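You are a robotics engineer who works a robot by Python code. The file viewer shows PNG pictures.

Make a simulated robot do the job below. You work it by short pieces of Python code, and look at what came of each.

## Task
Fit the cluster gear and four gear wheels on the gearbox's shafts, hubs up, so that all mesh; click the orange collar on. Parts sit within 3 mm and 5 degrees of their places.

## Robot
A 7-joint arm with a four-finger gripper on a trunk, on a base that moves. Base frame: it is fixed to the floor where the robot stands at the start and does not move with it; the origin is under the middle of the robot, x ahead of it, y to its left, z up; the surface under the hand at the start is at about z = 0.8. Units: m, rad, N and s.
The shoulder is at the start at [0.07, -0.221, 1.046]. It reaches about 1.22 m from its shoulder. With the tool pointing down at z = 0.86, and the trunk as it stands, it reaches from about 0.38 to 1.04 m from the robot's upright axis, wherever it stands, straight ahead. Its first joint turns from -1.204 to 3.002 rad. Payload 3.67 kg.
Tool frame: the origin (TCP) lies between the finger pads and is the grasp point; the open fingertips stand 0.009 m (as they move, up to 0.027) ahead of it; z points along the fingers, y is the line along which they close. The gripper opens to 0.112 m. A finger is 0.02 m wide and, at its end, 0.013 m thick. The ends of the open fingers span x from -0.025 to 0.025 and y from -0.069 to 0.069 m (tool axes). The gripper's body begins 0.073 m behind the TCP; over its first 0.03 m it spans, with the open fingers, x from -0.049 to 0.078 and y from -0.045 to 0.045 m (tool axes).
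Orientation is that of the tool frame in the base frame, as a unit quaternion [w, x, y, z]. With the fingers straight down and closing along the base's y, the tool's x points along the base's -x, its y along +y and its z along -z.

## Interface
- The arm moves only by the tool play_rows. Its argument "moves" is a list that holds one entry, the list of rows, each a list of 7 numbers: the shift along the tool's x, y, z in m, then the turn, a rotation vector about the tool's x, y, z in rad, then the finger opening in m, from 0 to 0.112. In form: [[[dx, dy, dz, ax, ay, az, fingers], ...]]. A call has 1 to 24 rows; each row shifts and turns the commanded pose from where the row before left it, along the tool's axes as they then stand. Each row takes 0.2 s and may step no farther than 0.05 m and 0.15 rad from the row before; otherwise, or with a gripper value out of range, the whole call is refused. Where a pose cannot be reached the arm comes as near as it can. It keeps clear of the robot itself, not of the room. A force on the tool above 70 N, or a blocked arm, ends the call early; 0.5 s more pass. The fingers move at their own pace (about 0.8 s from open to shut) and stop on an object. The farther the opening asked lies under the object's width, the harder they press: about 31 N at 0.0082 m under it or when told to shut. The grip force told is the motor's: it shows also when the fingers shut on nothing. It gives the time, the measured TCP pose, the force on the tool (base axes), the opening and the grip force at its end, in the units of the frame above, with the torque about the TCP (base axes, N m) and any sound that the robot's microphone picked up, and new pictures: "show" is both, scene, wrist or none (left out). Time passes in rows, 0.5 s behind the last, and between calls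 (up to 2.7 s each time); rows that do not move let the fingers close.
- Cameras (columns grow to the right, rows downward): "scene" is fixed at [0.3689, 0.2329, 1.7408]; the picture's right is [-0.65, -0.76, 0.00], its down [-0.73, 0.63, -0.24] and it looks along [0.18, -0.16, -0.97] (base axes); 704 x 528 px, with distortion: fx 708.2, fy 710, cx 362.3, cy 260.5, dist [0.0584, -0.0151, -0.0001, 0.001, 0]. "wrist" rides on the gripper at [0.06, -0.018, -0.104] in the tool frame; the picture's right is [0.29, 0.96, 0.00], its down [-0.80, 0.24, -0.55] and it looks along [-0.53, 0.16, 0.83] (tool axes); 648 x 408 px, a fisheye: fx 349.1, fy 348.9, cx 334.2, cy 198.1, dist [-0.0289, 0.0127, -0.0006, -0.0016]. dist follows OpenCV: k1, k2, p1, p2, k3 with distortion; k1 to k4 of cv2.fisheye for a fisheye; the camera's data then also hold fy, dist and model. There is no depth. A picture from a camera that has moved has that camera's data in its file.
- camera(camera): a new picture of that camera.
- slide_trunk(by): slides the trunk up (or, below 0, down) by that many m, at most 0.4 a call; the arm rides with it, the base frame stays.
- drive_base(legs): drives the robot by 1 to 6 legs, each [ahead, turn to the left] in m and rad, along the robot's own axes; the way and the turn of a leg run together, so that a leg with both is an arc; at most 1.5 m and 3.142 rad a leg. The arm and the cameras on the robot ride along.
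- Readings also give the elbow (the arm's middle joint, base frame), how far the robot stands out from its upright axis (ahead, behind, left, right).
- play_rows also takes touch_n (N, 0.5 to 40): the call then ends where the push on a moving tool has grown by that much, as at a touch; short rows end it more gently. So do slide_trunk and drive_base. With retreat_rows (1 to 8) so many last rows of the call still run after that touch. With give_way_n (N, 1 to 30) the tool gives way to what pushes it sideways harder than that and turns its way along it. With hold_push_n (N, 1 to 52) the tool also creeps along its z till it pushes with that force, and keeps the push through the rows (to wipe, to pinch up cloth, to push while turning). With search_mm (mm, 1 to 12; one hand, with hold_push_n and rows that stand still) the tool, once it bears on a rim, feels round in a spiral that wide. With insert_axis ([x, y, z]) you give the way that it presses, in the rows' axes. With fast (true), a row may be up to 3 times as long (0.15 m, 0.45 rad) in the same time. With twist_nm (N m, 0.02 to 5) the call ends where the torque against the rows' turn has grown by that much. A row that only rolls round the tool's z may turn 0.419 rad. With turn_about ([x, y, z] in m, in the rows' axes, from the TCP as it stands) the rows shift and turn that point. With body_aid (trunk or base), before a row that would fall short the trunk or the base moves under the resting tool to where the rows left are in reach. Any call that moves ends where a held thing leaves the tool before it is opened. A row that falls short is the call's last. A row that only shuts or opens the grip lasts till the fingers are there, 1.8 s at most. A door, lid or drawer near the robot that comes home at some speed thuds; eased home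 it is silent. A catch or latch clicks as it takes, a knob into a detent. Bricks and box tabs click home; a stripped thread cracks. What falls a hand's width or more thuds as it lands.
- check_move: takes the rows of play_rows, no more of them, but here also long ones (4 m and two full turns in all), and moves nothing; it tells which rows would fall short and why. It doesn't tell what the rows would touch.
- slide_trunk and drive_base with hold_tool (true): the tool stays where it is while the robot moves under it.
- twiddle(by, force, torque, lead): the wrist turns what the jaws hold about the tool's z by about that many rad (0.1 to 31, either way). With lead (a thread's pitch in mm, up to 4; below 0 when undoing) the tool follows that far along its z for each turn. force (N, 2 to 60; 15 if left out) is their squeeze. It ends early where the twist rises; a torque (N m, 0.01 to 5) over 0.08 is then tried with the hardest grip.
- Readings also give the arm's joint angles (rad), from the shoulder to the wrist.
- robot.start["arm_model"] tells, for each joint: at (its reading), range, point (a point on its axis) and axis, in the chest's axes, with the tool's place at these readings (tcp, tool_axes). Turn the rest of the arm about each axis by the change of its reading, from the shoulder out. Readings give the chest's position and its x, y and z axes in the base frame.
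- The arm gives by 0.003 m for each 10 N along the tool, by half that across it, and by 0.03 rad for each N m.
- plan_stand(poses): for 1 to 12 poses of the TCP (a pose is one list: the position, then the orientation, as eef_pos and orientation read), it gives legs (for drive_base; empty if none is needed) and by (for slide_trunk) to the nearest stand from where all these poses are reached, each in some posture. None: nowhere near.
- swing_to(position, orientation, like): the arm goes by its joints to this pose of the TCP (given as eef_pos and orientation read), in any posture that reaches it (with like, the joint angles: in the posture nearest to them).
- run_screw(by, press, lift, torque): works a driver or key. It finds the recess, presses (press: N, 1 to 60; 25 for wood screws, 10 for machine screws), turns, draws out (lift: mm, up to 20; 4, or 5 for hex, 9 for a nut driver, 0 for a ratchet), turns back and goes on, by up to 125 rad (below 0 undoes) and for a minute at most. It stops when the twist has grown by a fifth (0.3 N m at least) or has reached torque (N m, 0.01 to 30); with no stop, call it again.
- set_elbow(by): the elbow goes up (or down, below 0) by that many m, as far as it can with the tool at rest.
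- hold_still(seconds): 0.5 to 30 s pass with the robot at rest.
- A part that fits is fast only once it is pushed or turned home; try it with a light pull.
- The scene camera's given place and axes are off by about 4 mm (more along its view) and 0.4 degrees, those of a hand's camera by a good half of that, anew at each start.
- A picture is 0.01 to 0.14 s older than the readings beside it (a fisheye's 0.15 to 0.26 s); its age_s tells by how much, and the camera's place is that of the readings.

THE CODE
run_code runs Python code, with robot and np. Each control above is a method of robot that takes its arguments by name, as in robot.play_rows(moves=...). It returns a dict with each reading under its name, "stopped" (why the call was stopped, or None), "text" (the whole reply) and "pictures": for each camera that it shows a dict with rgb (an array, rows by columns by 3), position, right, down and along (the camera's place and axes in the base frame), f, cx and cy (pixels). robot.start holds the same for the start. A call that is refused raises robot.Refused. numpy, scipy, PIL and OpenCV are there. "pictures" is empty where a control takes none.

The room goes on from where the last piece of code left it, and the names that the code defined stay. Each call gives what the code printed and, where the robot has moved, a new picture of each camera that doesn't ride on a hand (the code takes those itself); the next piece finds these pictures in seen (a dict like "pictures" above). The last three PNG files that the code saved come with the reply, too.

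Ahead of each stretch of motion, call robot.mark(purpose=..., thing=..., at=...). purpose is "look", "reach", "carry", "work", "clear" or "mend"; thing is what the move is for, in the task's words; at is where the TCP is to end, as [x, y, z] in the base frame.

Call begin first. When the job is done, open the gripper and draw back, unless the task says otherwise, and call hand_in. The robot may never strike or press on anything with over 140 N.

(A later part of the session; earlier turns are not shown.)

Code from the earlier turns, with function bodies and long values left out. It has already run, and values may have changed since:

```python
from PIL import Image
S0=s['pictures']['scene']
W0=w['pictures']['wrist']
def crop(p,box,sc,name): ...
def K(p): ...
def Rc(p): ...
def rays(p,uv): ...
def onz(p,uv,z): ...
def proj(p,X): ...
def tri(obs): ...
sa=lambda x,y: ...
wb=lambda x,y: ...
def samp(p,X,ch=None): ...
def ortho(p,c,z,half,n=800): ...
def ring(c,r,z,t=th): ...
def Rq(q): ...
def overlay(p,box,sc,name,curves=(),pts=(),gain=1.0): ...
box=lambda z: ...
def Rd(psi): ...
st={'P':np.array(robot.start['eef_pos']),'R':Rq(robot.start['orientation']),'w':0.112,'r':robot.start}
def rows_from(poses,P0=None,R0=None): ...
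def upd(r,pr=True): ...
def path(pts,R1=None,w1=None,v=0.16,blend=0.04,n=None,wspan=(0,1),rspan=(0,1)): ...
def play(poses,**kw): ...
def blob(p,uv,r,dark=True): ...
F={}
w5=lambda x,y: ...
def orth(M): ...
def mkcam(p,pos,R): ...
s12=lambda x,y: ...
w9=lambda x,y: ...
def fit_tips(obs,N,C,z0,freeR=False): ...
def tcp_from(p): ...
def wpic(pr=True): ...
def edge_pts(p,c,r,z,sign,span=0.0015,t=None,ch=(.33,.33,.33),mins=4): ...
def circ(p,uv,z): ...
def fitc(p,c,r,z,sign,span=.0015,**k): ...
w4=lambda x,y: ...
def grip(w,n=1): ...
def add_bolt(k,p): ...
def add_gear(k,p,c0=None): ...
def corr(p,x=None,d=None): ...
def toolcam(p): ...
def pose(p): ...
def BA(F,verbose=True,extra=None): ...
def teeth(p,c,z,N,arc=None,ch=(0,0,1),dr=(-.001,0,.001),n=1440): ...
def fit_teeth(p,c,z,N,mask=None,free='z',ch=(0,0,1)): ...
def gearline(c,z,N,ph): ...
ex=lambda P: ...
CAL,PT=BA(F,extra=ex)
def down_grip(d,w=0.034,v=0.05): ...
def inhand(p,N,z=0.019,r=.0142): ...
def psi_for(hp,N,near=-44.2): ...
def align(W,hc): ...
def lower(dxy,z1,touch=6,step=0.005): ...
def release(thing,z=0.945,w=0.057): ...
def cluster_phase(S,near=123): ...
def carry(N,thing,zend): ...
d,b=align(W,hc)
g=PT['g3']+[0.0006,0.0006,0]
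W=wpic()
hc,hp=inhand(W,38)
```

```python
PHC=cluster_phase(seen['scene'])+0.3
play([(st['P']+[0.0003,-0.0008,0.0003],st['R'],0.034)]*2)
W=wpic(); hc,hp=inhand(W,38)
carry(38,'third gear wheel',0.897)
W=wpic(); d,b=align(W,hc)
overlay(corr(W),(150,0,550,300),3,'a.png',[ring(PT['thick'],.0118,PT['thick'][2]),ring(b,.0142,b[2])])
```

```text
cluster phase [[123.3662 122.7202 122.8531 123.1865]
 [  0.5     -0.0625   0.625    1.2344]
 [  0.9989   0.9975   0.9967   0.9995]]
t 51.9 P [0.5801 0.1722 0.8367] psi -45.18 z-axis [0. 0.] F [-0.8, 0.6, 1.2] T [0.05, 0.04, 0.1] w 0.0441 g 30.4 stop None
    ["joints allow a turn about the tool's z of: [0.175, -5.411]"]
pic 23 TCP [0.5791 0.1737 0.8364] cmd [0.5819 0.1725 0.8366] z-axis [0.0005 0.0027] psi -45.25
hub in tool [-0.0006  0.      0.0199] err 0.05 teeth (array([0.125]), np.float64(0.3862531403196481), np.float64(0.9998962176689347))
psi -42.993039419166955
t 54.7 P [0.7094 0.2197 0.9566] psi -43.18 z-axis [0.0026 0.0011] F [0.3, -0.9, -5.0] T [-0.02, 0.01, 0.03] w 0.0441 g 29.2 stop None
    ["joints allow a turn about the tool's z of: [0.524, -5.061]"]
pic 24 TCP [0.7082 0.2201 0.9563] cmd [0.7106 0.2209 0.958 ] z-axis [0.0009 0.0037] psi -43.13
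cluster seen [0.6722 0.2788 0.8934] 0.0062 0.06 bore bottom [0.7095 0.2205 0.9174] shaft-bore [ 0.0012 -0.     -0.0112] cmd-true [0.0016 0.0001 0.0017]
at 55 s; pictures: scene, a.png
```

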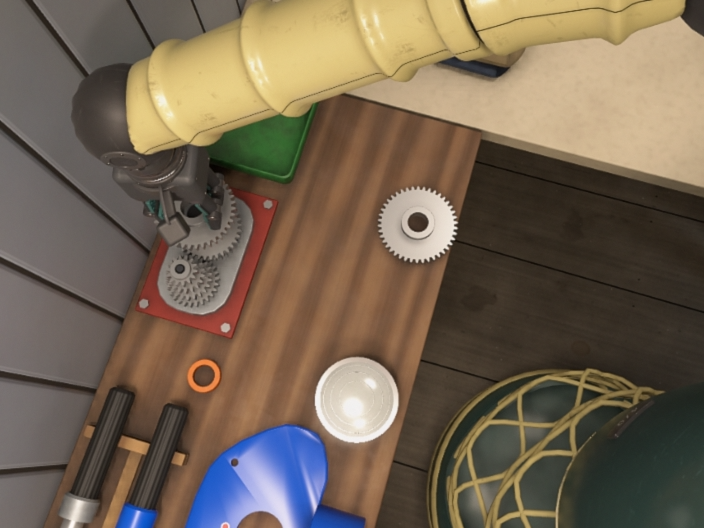

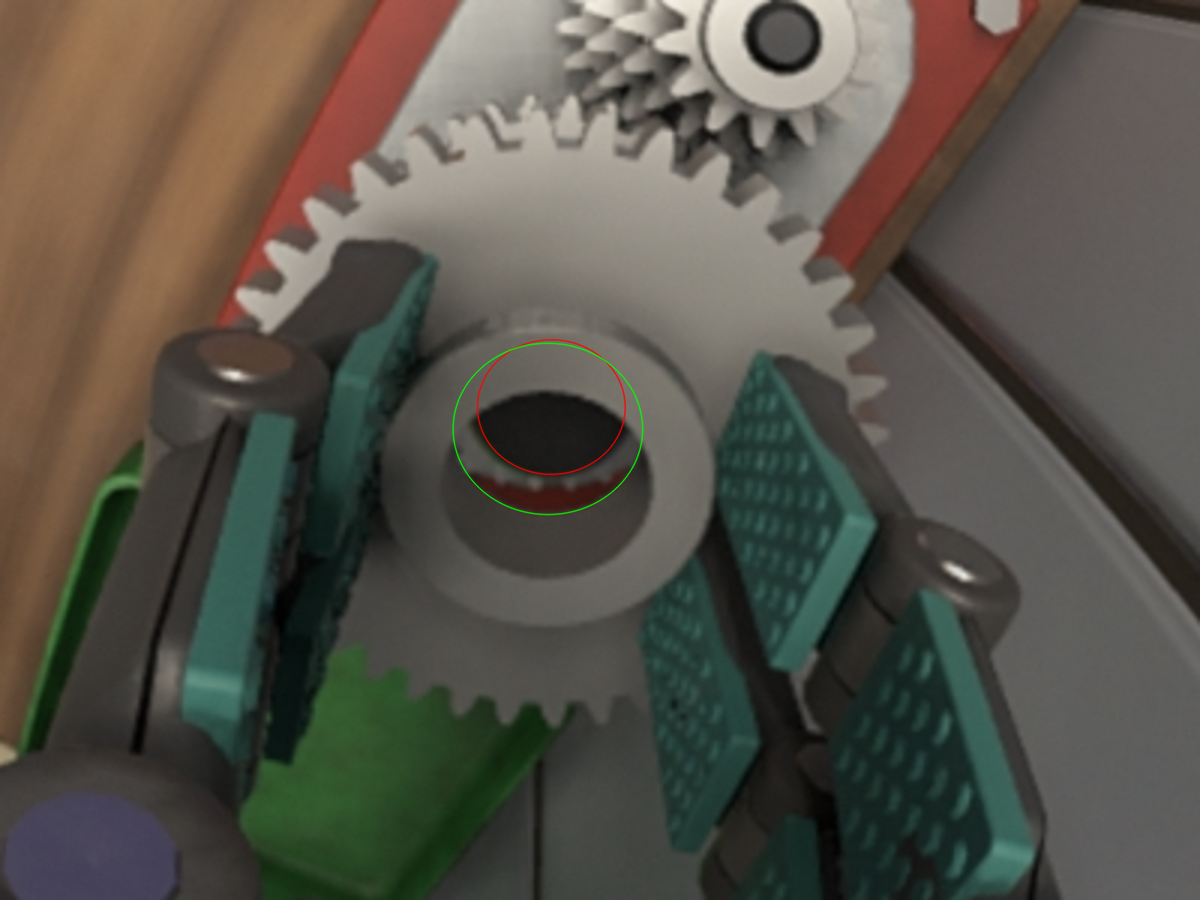

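```python
lower([0.0007,0.0],0.889,touch=10)
W=wpic(); crop(W,(150,0,550,300),3,'a.png')
```

```text
t 58.0 P [0.7102 0.2206 0.8955] psi -42.82 z-axis [-0.0019  0.0007] F [-0.3, -0.8, -3.7] T [0.0, 0.02, 0.06] w 0.0441 g 28.9 stop stopped in row 14: the force on the tool changed by as much as was asked; the commanded pose now lies on the row's line, as far along as the tool got
    ["joints allow a turn about the tool's z of: [0.349, -5.061]", "stopped in row 14: the force on the tool changed by as much as was asked; the commanded pose now lies on the row's line, as far along as the tool got"]
pic 25 TCP [0.7103 0.2217 0.8965] cmd [0.7113 0.2209 0.8955] z-axis [0.0006 0.002 ] psi -42.98
at 58 s; pictures: scene, a.png
```

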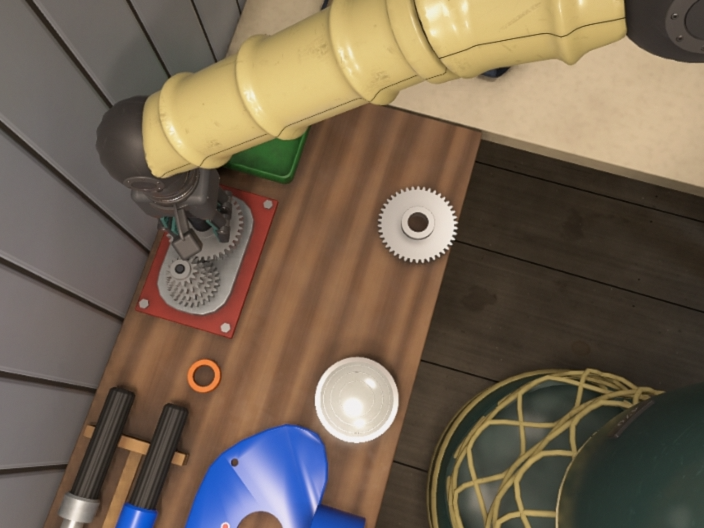

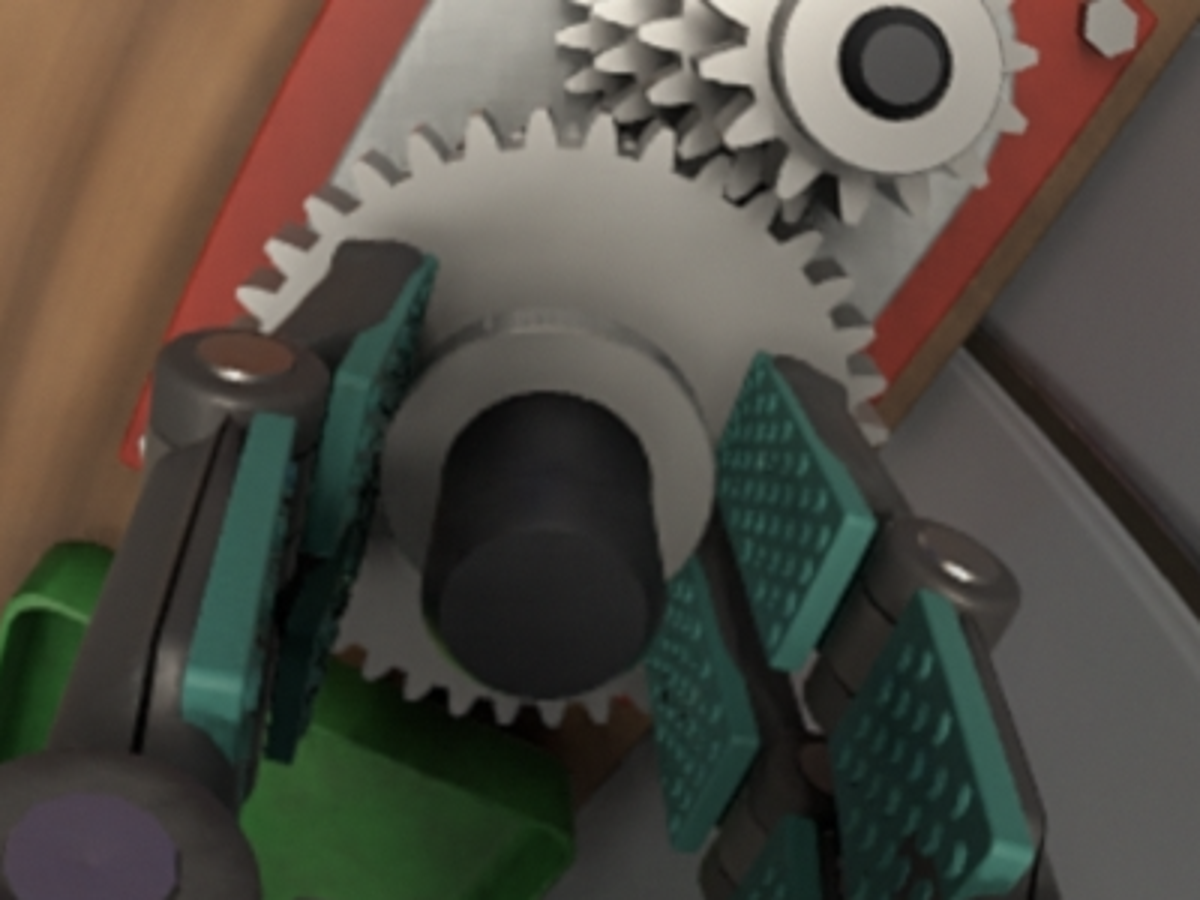

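```python
release('third gear wheel')
W=wpic(); crop(W,(150,0,550,300),3,'a.png')
g=PT['g4']+[0.001,0.0004,0]
robot.mark(purpose='reach',thing='largest gear wheel',at=[g[0],g[1],0.836])
play(path([(g[0],g[1],0.95),(g[0],g[1],0.8363)],Rd(-42.3),0.060,v=0.16,blend=0.1,rspan=(0,.8),wspan=(0,.5)))
W=wpic(); crop(W,(180,0,500,320),3,'b.png'); hc,hp=inhand(W,42)
```

```text
t 59.7 P [0.7098 0.2208 0.9463] psi -42.82 z-axis [-0.0019  0.0007] F [0.0, 0.2, -0.8] T [-0.01, 0.0, -0.02] w 0.0564 g 0.0 stop None
    ["joints allow a turn about the tool's z of: [0.349, -5.061]"]
pic 26 TCP [0.7104 0.2206 0.9469] cmd [0.7113 0.2209 0.945 ] z-axis [-0.0011  0.0019] psi -42.97
t 63.1 P [ 0.5438 -0.0011  0.8388] psi -42.35 z-axis [0.0007 0.0019] F [0.1, 0.9, -0.3] T [0.01, 0.02, 0.0] w 0.0595 g 0.0 stop None
    ["joints allow a turn about the tool's z of: [1.571, -5.236]"]
pic 27 TCP [ 0.5423 -0.0003  0.8382] cmd [ 0.5443 -0.0012  0.8363] z-axis [-0.0009  0.0005] psi -42.37
hub in tool [-0.001 -0.001  0.021] err 0.06 teeth (array([0.]), np.float64(0.07989887765037891), np.float64(0.9997126044119564))
at 63 s; pictures: scene, a.png, b.png
```

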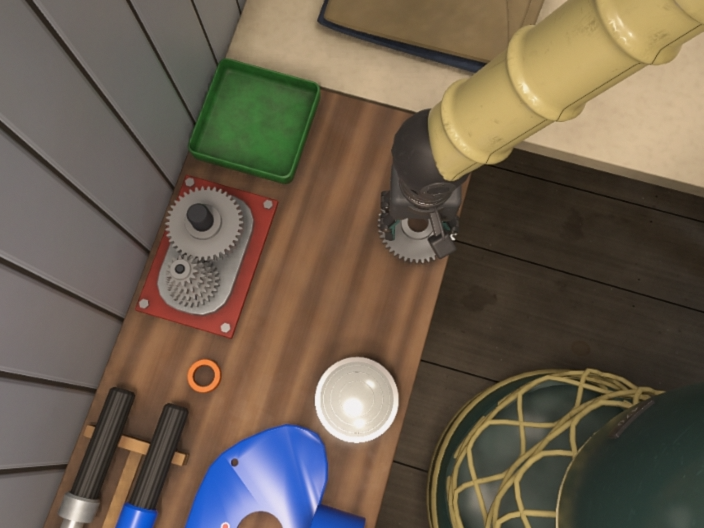

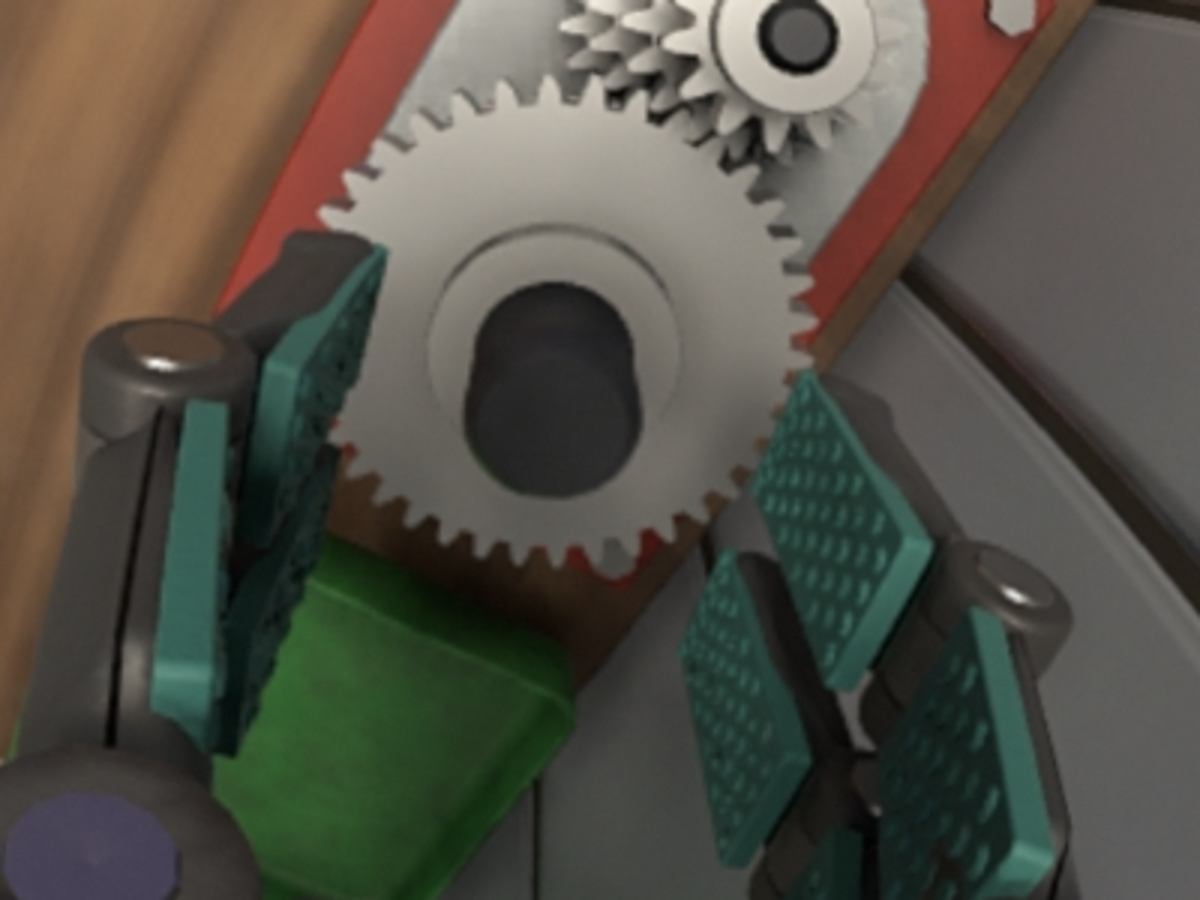

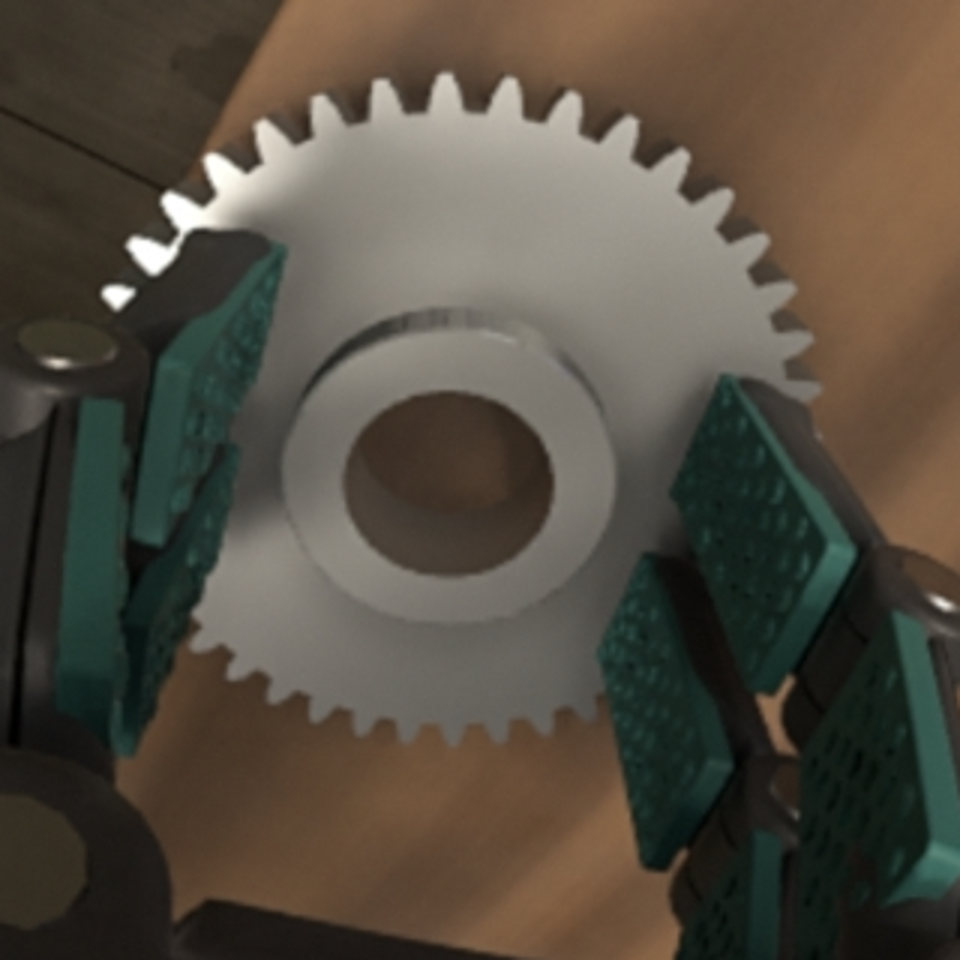

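```python
PHC=cluster_phase(seen['scene'])+0.3
play([(st['P']+[0.0001,-0.0012,-0.0008],st['R'],0.034)]*2)
W=wpic(); hc,hp=inhand(W,42)
carry(42,'largest gear wheel',0.915)
W=wpic(); d,b=align(W,hc)
overlay(corr(W),(150,0,550,300),3,'a.png',[ring(PT['thick'],.0118,PT['thick'][2]),ring(b,.0142,b[2])])
```

```text
cluster phase [[123.6414 122.8158 123.1036 123.3752]
 [  0.4375  -0.2656   0.5156   1.0156]
 [  0.9987   0.9949   0.995    0.9998]]
t 63.6 P [ 0.5437 -0.0015  0.8387] psi -42.35 z-axis [0.0007 0.0019] F [-2.0, 1.4, 1.0] T [-0.12, 0.18, -0.03] w 0.0443 g 31.1 stop None
    ["joints allow a turn about the tool's z of: [1.571, -5.236]"]
pic 28 TCP [ 0.5423 -0.0008  0.8381] cmd [ 0.5444 -0.0024  0.8355] z-axis [-0.0016  0.0012] psi -42.35
hub in tool [-0.001  -0.0002  0.0216] err 0.06 teeth (array([-0.0781]), np.float64(0.07217956573442387), np.float64(0.9992031491260237))
psi -44.64705186769485
t 67.5 P [0.7103 0.2224 0.9596] psi -44.56 z-axis [-0.0011  0.0026] F [-0.9, 0.5, -6.0] T [-0.02, 0.02, 0.01] w 0.0443 g 31.2 stop None
    ["joints allow a turn about the tool's z of: [0.349, -5.061]"]
pic 29 TCP [0.7102 0.2228 0.959 ] cmd [0.7105 0.2213 0.958 ] z-axis [-0.0017  0.0075] psi -44.55
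cluster seen [0.6734 0.2801 0.8934] 0.00618 0.07 bore bottom [0.7103 0.2216 0.9184] shaft-bore [ 0.0004 -0.0011 -0.0122] cmd-true [ 0.0008 -0.0008 -0.001 ]
at 67 s; pictures: scene, a.png
```

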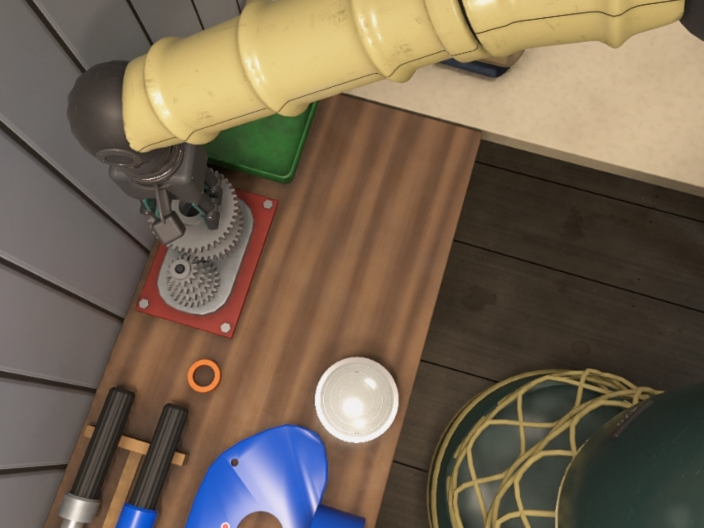

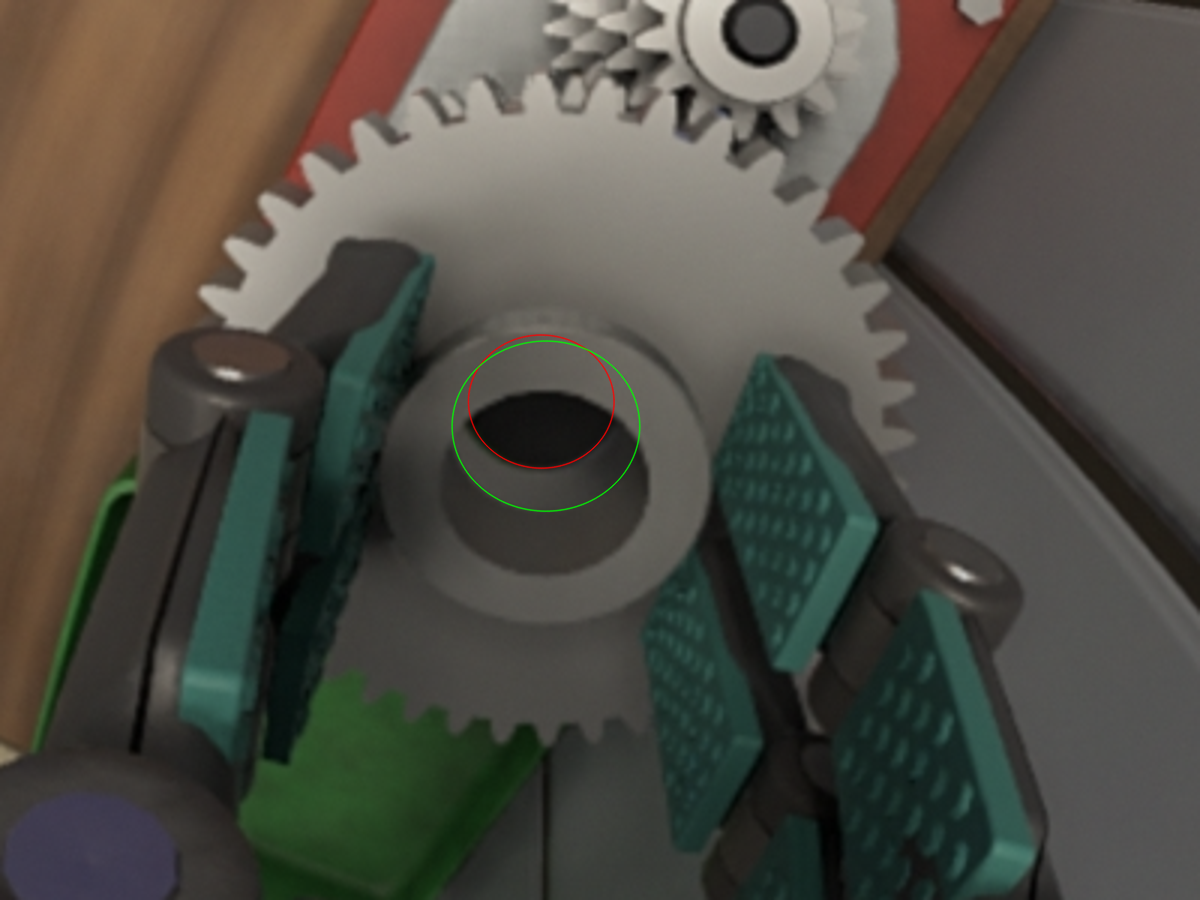

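```python
lower([0.0005,-0.0009],0.906,touch=10)
W=wpic(); crop(W,(150,0,550,300),3,'a.png')
S=seen['scene']
for p in (S0,W0): print(fitc(corr(p),onz(corr(S0),sa(294,1000),.805),.0145,.805,1,.004,ch=(1,0,-.5)),fitc(corr(p),onz(corr(S0),sa(294,1000),.805),.021,.805,-1,.004,ch=(1,0,-.5)))
Image.fromarray(np.hstack([overlay(S,(180,350,230,400),14,None),overlay(W0,(484,40,534,90),14,None)])).save('b.png')
```

```text
t 70.1 P [0.7113 0.221  0.9164] psi -44.56 z-axis [-0.0011  0.0026] F [0.1, 0.2, -7.3] T [0.0, 0.02, 0.0] w 0.0443 g 30.7 stop stopped in row 11: the force on the tool changed by as much as was asked; the commanded pose now lies on the row's line, as far along as the tool got
    ["joints allow a turn about the tool's z of: [0.349, -5.061]", "stopped in row 11: the force on the tool changed by as much as was asked; the commanded pose now lies on the row's line, as far along as the tool got"]
pic 30 TCP [0.7109 0.2225 0.9166] cmd [0.711  0.2204 0.9164] z-axis [-0.0025  0.0071] psi -44.53
(array([0.57  , 0.3455, 0.805 ]), np.float64(0.014133704561366964), np.float64(0.13004794152695656)) (array([0.5699, 0.3455, 0.805 ]), np.float64(0.020967443019683046), np.float64(0.0036072805897052057))
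(array([0.5693, 0.3474, 0.805 ]), np.float64(0.013859609265314318), np.float64(0.1319524638494227)) (array([0.5692, 0.347 , 0.805 ]), np.float64(0.021116000284011893), np.float64(0.13570712304964044))
at 70 s; pictures: scene, a.png, b.png
```

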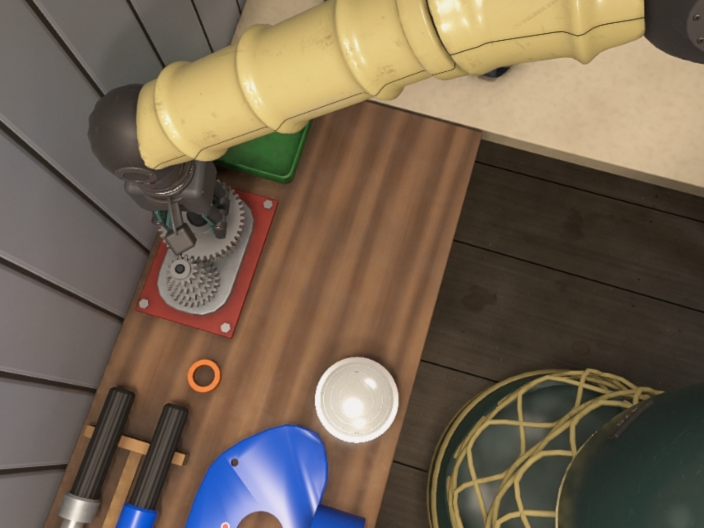

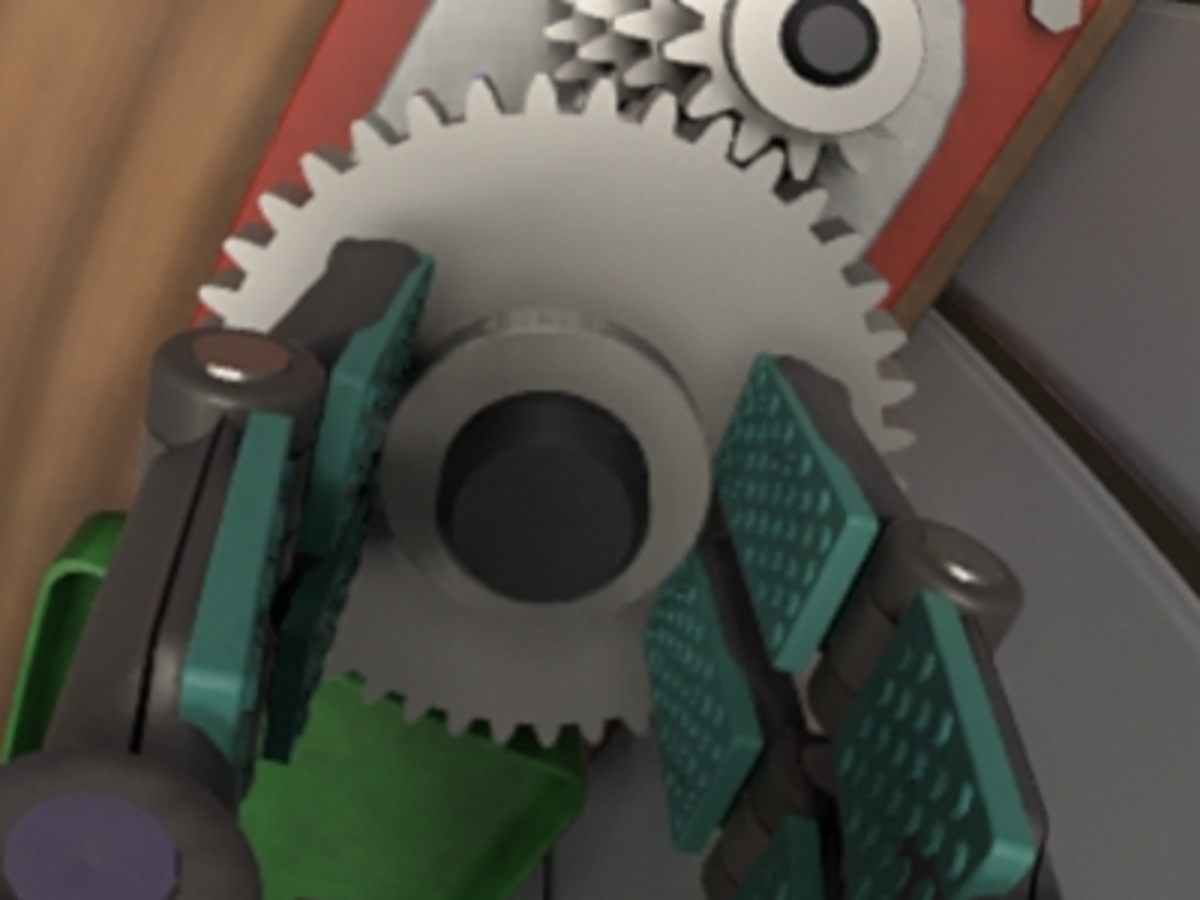

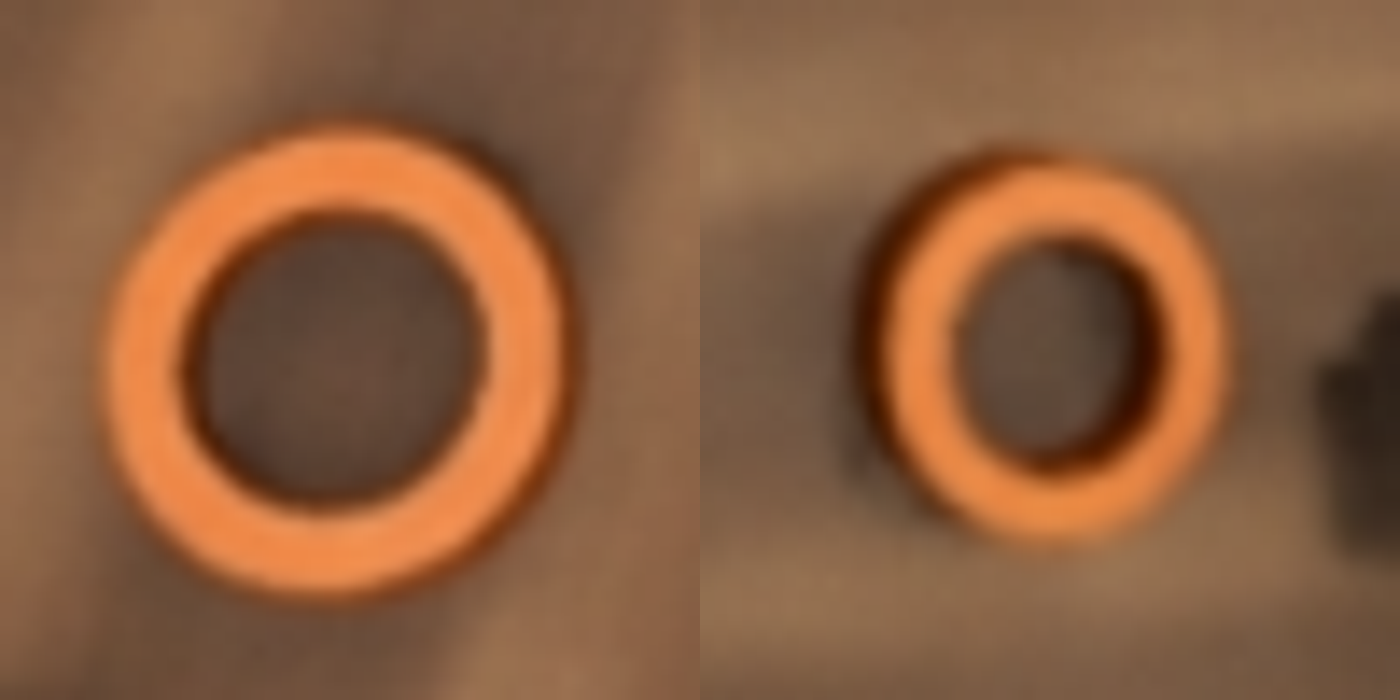

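```python
release('largest gear wheel')
WG=wpic(); crop(WG,(150,0,550,300),3,'a.png')
CO=np.array([0.569,0.345,0.8085])
robot.mark(purpose='reach',thing='orange collar',at=[CO[0],CO[1],0.826])
play(path([(CO[0]+.001,CO[1],0.955),(CO[0]+.001,CO[1],0.885)],Rd(-52),0.054,v=0.14,blend=0.06))
W=wpic(); crop(W,(150,0,550,300),3,'b.png'); print(st['r']['joint angles'],st['r']['elbow'])
```

```text
t 71.6 P [0.7105 0.2221 0.9447] psi -44.56 z-axis [-0.0011  0.0026] F [0.0, -0.7, -0.3] T [0.0, -0.03, 0.01] w 0.0572 g 0.1 stop None
    ["joints allow a turn about the tool's z of: [0.349, -5.061]"]
pic 31 TCP [0.7116 0.2226 0.9461] cmd [0.711  0.2204 0.945 ] z-axis [-0.0008  0.0055] psi -44.53
t 74.4 P [0.5696 0.3465 0.8841] psi -52.05 z-axis [ 0.0009 -0.0027] F [-0.1, 0.2, -0.3] T [0.01, -0.01, -0.03] w 0.0537 g 0.2 stop None
    ["joints allow a turn about the tool's z of: [0.0, -5.585]"]
pic 32 TCP [0.569  0.3474 0.885 ] cmd [0.57  0.345 0.885] z-axis [-0.0017 -0.0021] psi -52.03
[2.332, -0.307, 0.951, 1.571, -0.62, -0.942, 2.199] [0.4349, -0.0376, 1.3664]
at 74 s; pictures: scene, a.png, b.png
```

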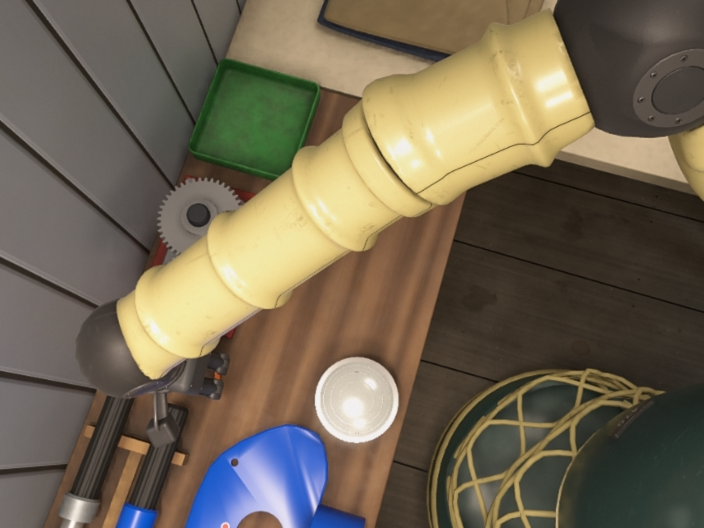

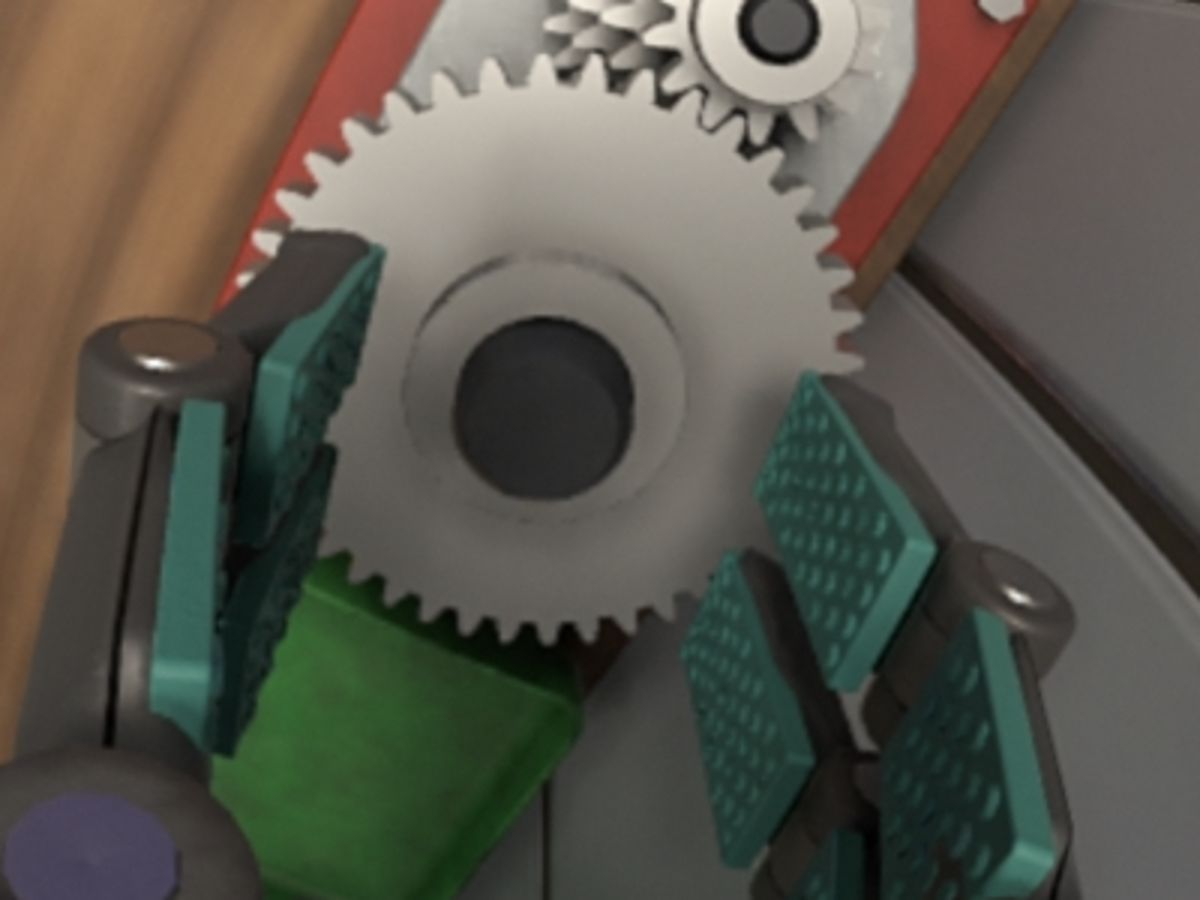

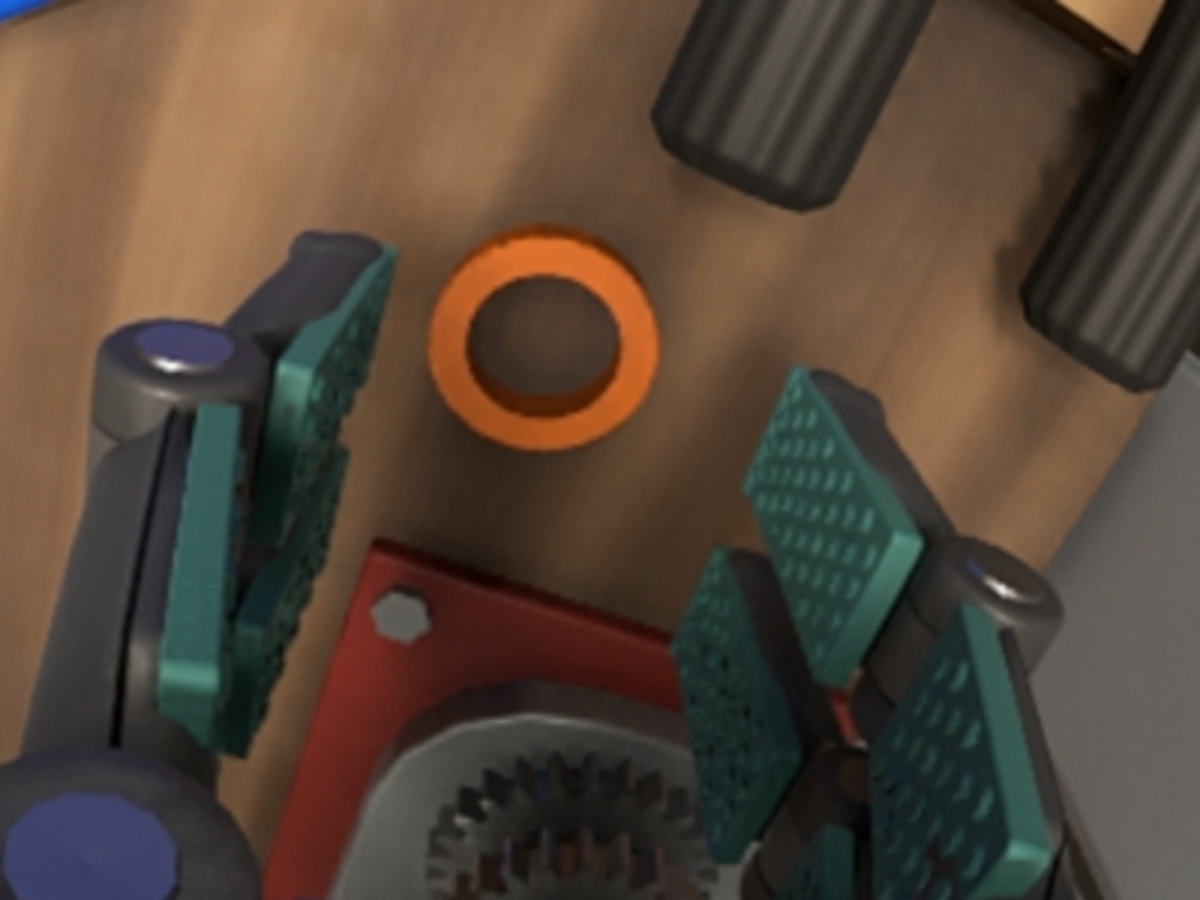

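```python
WC=W; F['co']=[]
for p in (S0,W0,WC):
    a=fitc(corr(p),CO,.0141,CO[2],1,.003,ch=(1,0,0)); b_=fitc(corr(p),CO,.021,CO[2],-1,.003,ch=(1,0,0)); print(a,b_); F['co'].append((p,proj(corr(p),(a[0]+b_[0])/2)[0]))
add_bolt('b3',WC)
CAL0,PT0=CAL.copy(),dict(PT)
CAL,PT=BA(F,verbose=False,extra=ex); CO=PT['co']; P,R=pose(WC); print(CO,'TCP',P,'tool',R.T@(CO-P),PT['thick'])
w3=lambda x,y:(150+(x+.5)/3-.5,(y+.5)/3-.5)
for z in (.81,.84): print([R.T@(onz(corr(WC),w3(*u),z)-P) for u in [(660,142),(800,212),(835,198)]])
overlay(corr(WC),(285,65,380,160),10,'a.png',[ring(CO,.021,CO[2]),ring(CO,.0141,CO[2]),ring(CO,.0141,CO[2]-.008),ring(CO,.0141,CO[2]-.012)])
```

```text
(array([0.5693, 0.3451, 0.8085]), np.float64(0.014110564193721031), np.float64(0.09491359860455076)) (array([0.5692, 0.3451, 0.8085]), np.float64(0.020838099184338453), np.float64(0.09784211182185462))
(array([0.5693, 0.3455, 0.8085]), np.float64(0.01385331669866014), np.float64(0.10192833282222838)) (array([0.5691, 0.345 , 0.8085]), np.float64(0.020899620436261836), np.float64(0.11587250382834313))
(array([0.569 , 0.3457, 0.8085]), np.float64(0.014205038396675387), np.float64(0.0849012087220111)) (array([0.5689, 0.3456, 0.8085]), np.float64(0.020887676750216747), np.float64(0.09786346804730416))
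cal [ 0.0012 -0.002  -0.0014 -0.0012  0.0005 -0.0008 -0.0042 -0.0002  0.0038 -0.0028 -0.007  -0.0057] 
sd [0.0002 0.0014 0.002  0.0013 0.0013 0.001  0.0023 0.002  0.0025 0.0021 0.0024 0.0012] 
fing [0.0244 0.0052 0.1119 0.0696 0.0462 0.0095 0.0236 0.0266] cost 34.74424345538806
[0.5692 0.3452 0.8086] TCP [0.5694 0.3468 0.8848] tool [-0.0011 -0.001   0.0762] [0.7108 0.2206 0.9059]
[array([0.0417, 0.0068, 0.0748]), array([0.038 , 0.0341, 0.0747]), array([0.0427, 0.0391, 0.0747])]
[array([0.0452, 0.0027, 0.0448]), array([0.0422, 0.0254, 0.0447]), array([0.046 , 0.0295, 0.0447])]
at 74 s; pictures: a.png
```

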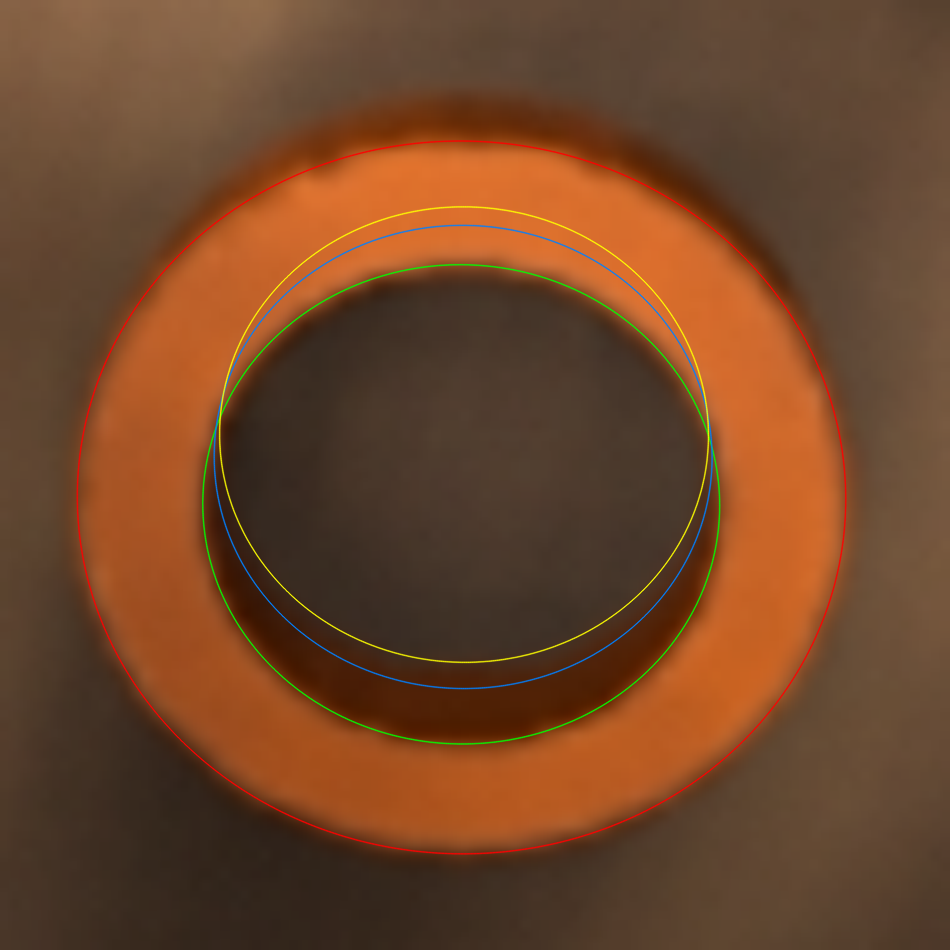

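```python
down_grip([0.0001,-0.001,-0.057],w=0.030,v=0.07)
def collar_in(W,z=.0195):
    tc=toolcam(W); c=np.array([0,0,z])
    for i in range(3):
        c,rr,e=fitc(tc,c,.0142,c[2],1,.0015 if i else .003,ch=(1,0,0)); c=tc['position']+(c-tc['position'])*.0142/rr
    print('collar in tool',c,e); return c
W=wpic(); crop(W,(180,20,500,320),3.5,'a.png'); hc=collar_in(W)
```

```text
t 76.6 P [0.5691 0.3437 0.8268] psi -51.80 z-axis [-0.0017 -0.0036] F [0.3, -0.6, -0.5] T [0.0, 0.03, 0.02] w 0.0392 g 25.4 stop None
    ['mean force: [0.15, -0.36, -0.06]', "joints allow a turn about the tool's z of: [0.0, -5.585]"]
pic 33 TCP [0.5693 0.3446 0.8284] cmd [0.5701 0.344  0.828 ] z-axis [ 0.0013 -0.0018] psi -51.99
collar in tool [-0.0005 -0.0001  0.0179] 0.05178441632455559
at 77 s; pictures: scene, a.png
```

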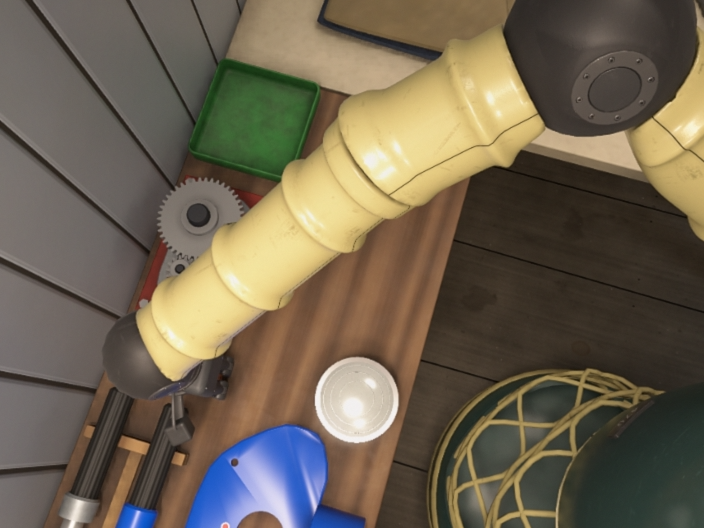

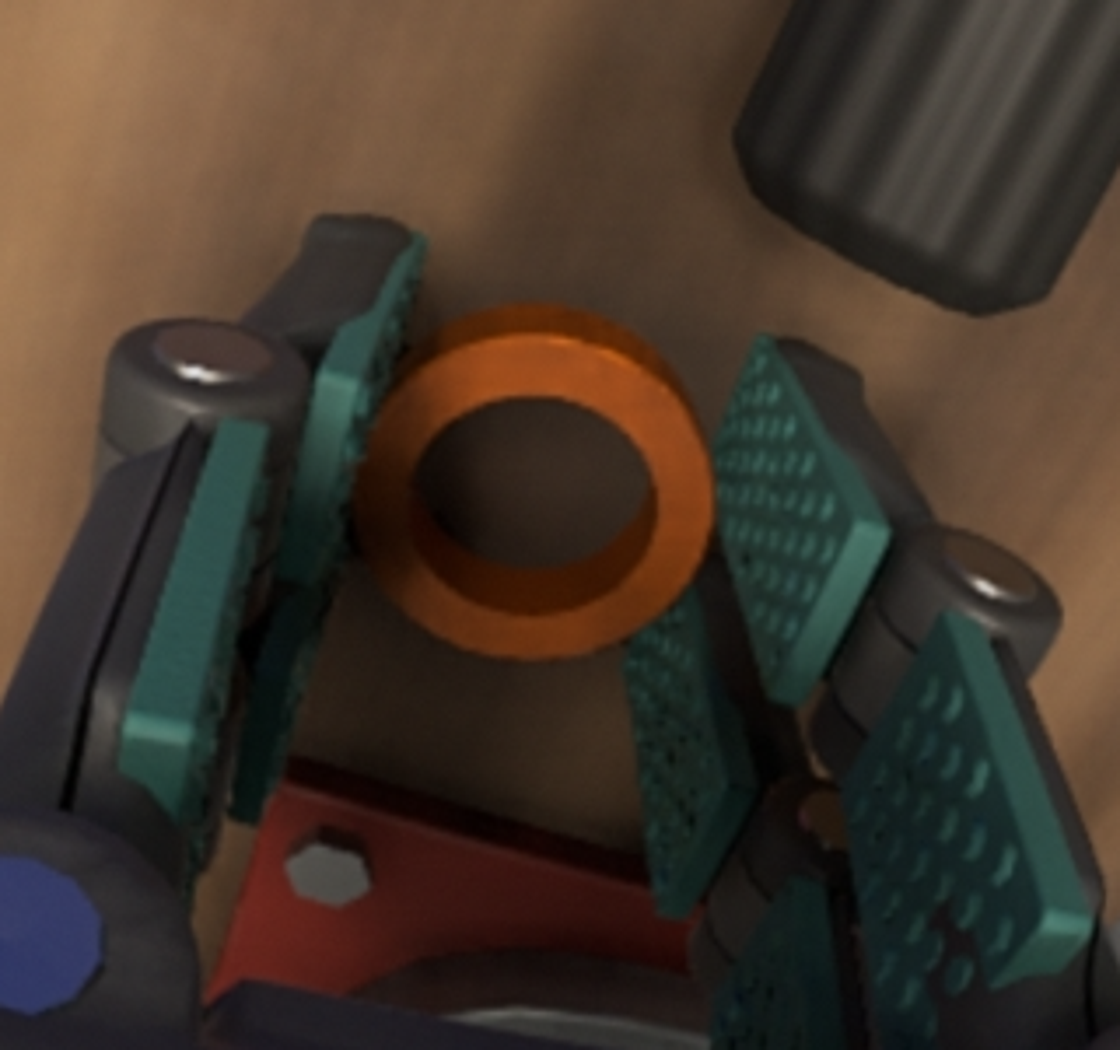

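```python
tgt=PT['thick']+[0.0005,0,0]-Rd(-45)@hc; tgt[2]=0.944
robot.mark(purpose='carry',thing='orange collar',at=[tgt[0],tgt[1],0.923])
st['w']=0.026
play(path([(*st['P'][:2],0.957),(*tgt[:2],0.957),tgt],Rd(-45),v=0.15,blend=[0.06,0.02],rspan=(.3,.9)))
W=wpic(); hc=collar_in(W); d,b=align(W,hc-[0,0,.009])
overlay(corr(W),(150,0,550,300),3,'a.png',[ring(PT['thick'],.0118,PT['thick'][2]),ring(b,.0142,b[2])])
```

```text
t 79.9 P [0.7086 0.2212 0.9462] psi -44.92 z-axis [-0.0008 -0.0018] F [0.0, 0.3, 0.2] T [-0.02, 0.02, -0.03] w 0.0392 g 25.4 stop None
    ["joints allow a turn about the tool's z of: [1.396, -5.061]"]
pic 34 TCP [0.7086 0.2206 0.9448] cmd [0.7109 0.221  0.944 ] z-axis [-0.0009  0.0013] psi -44.93
collar in tool [-0.0006 -0.0001  0.0179] 0.052450432782517174
cluster seen [0.6719 0.2791 0.8931] 0.00617 0.06 bore bottom [0.71   0.2206 0.9169] shaft-bore [ 0.0008 -0.0001 -0.011 ] cmd-true [ 0.0013 -0.0001 -0.0008]
at 80 s; pictures: scene, a.png
```

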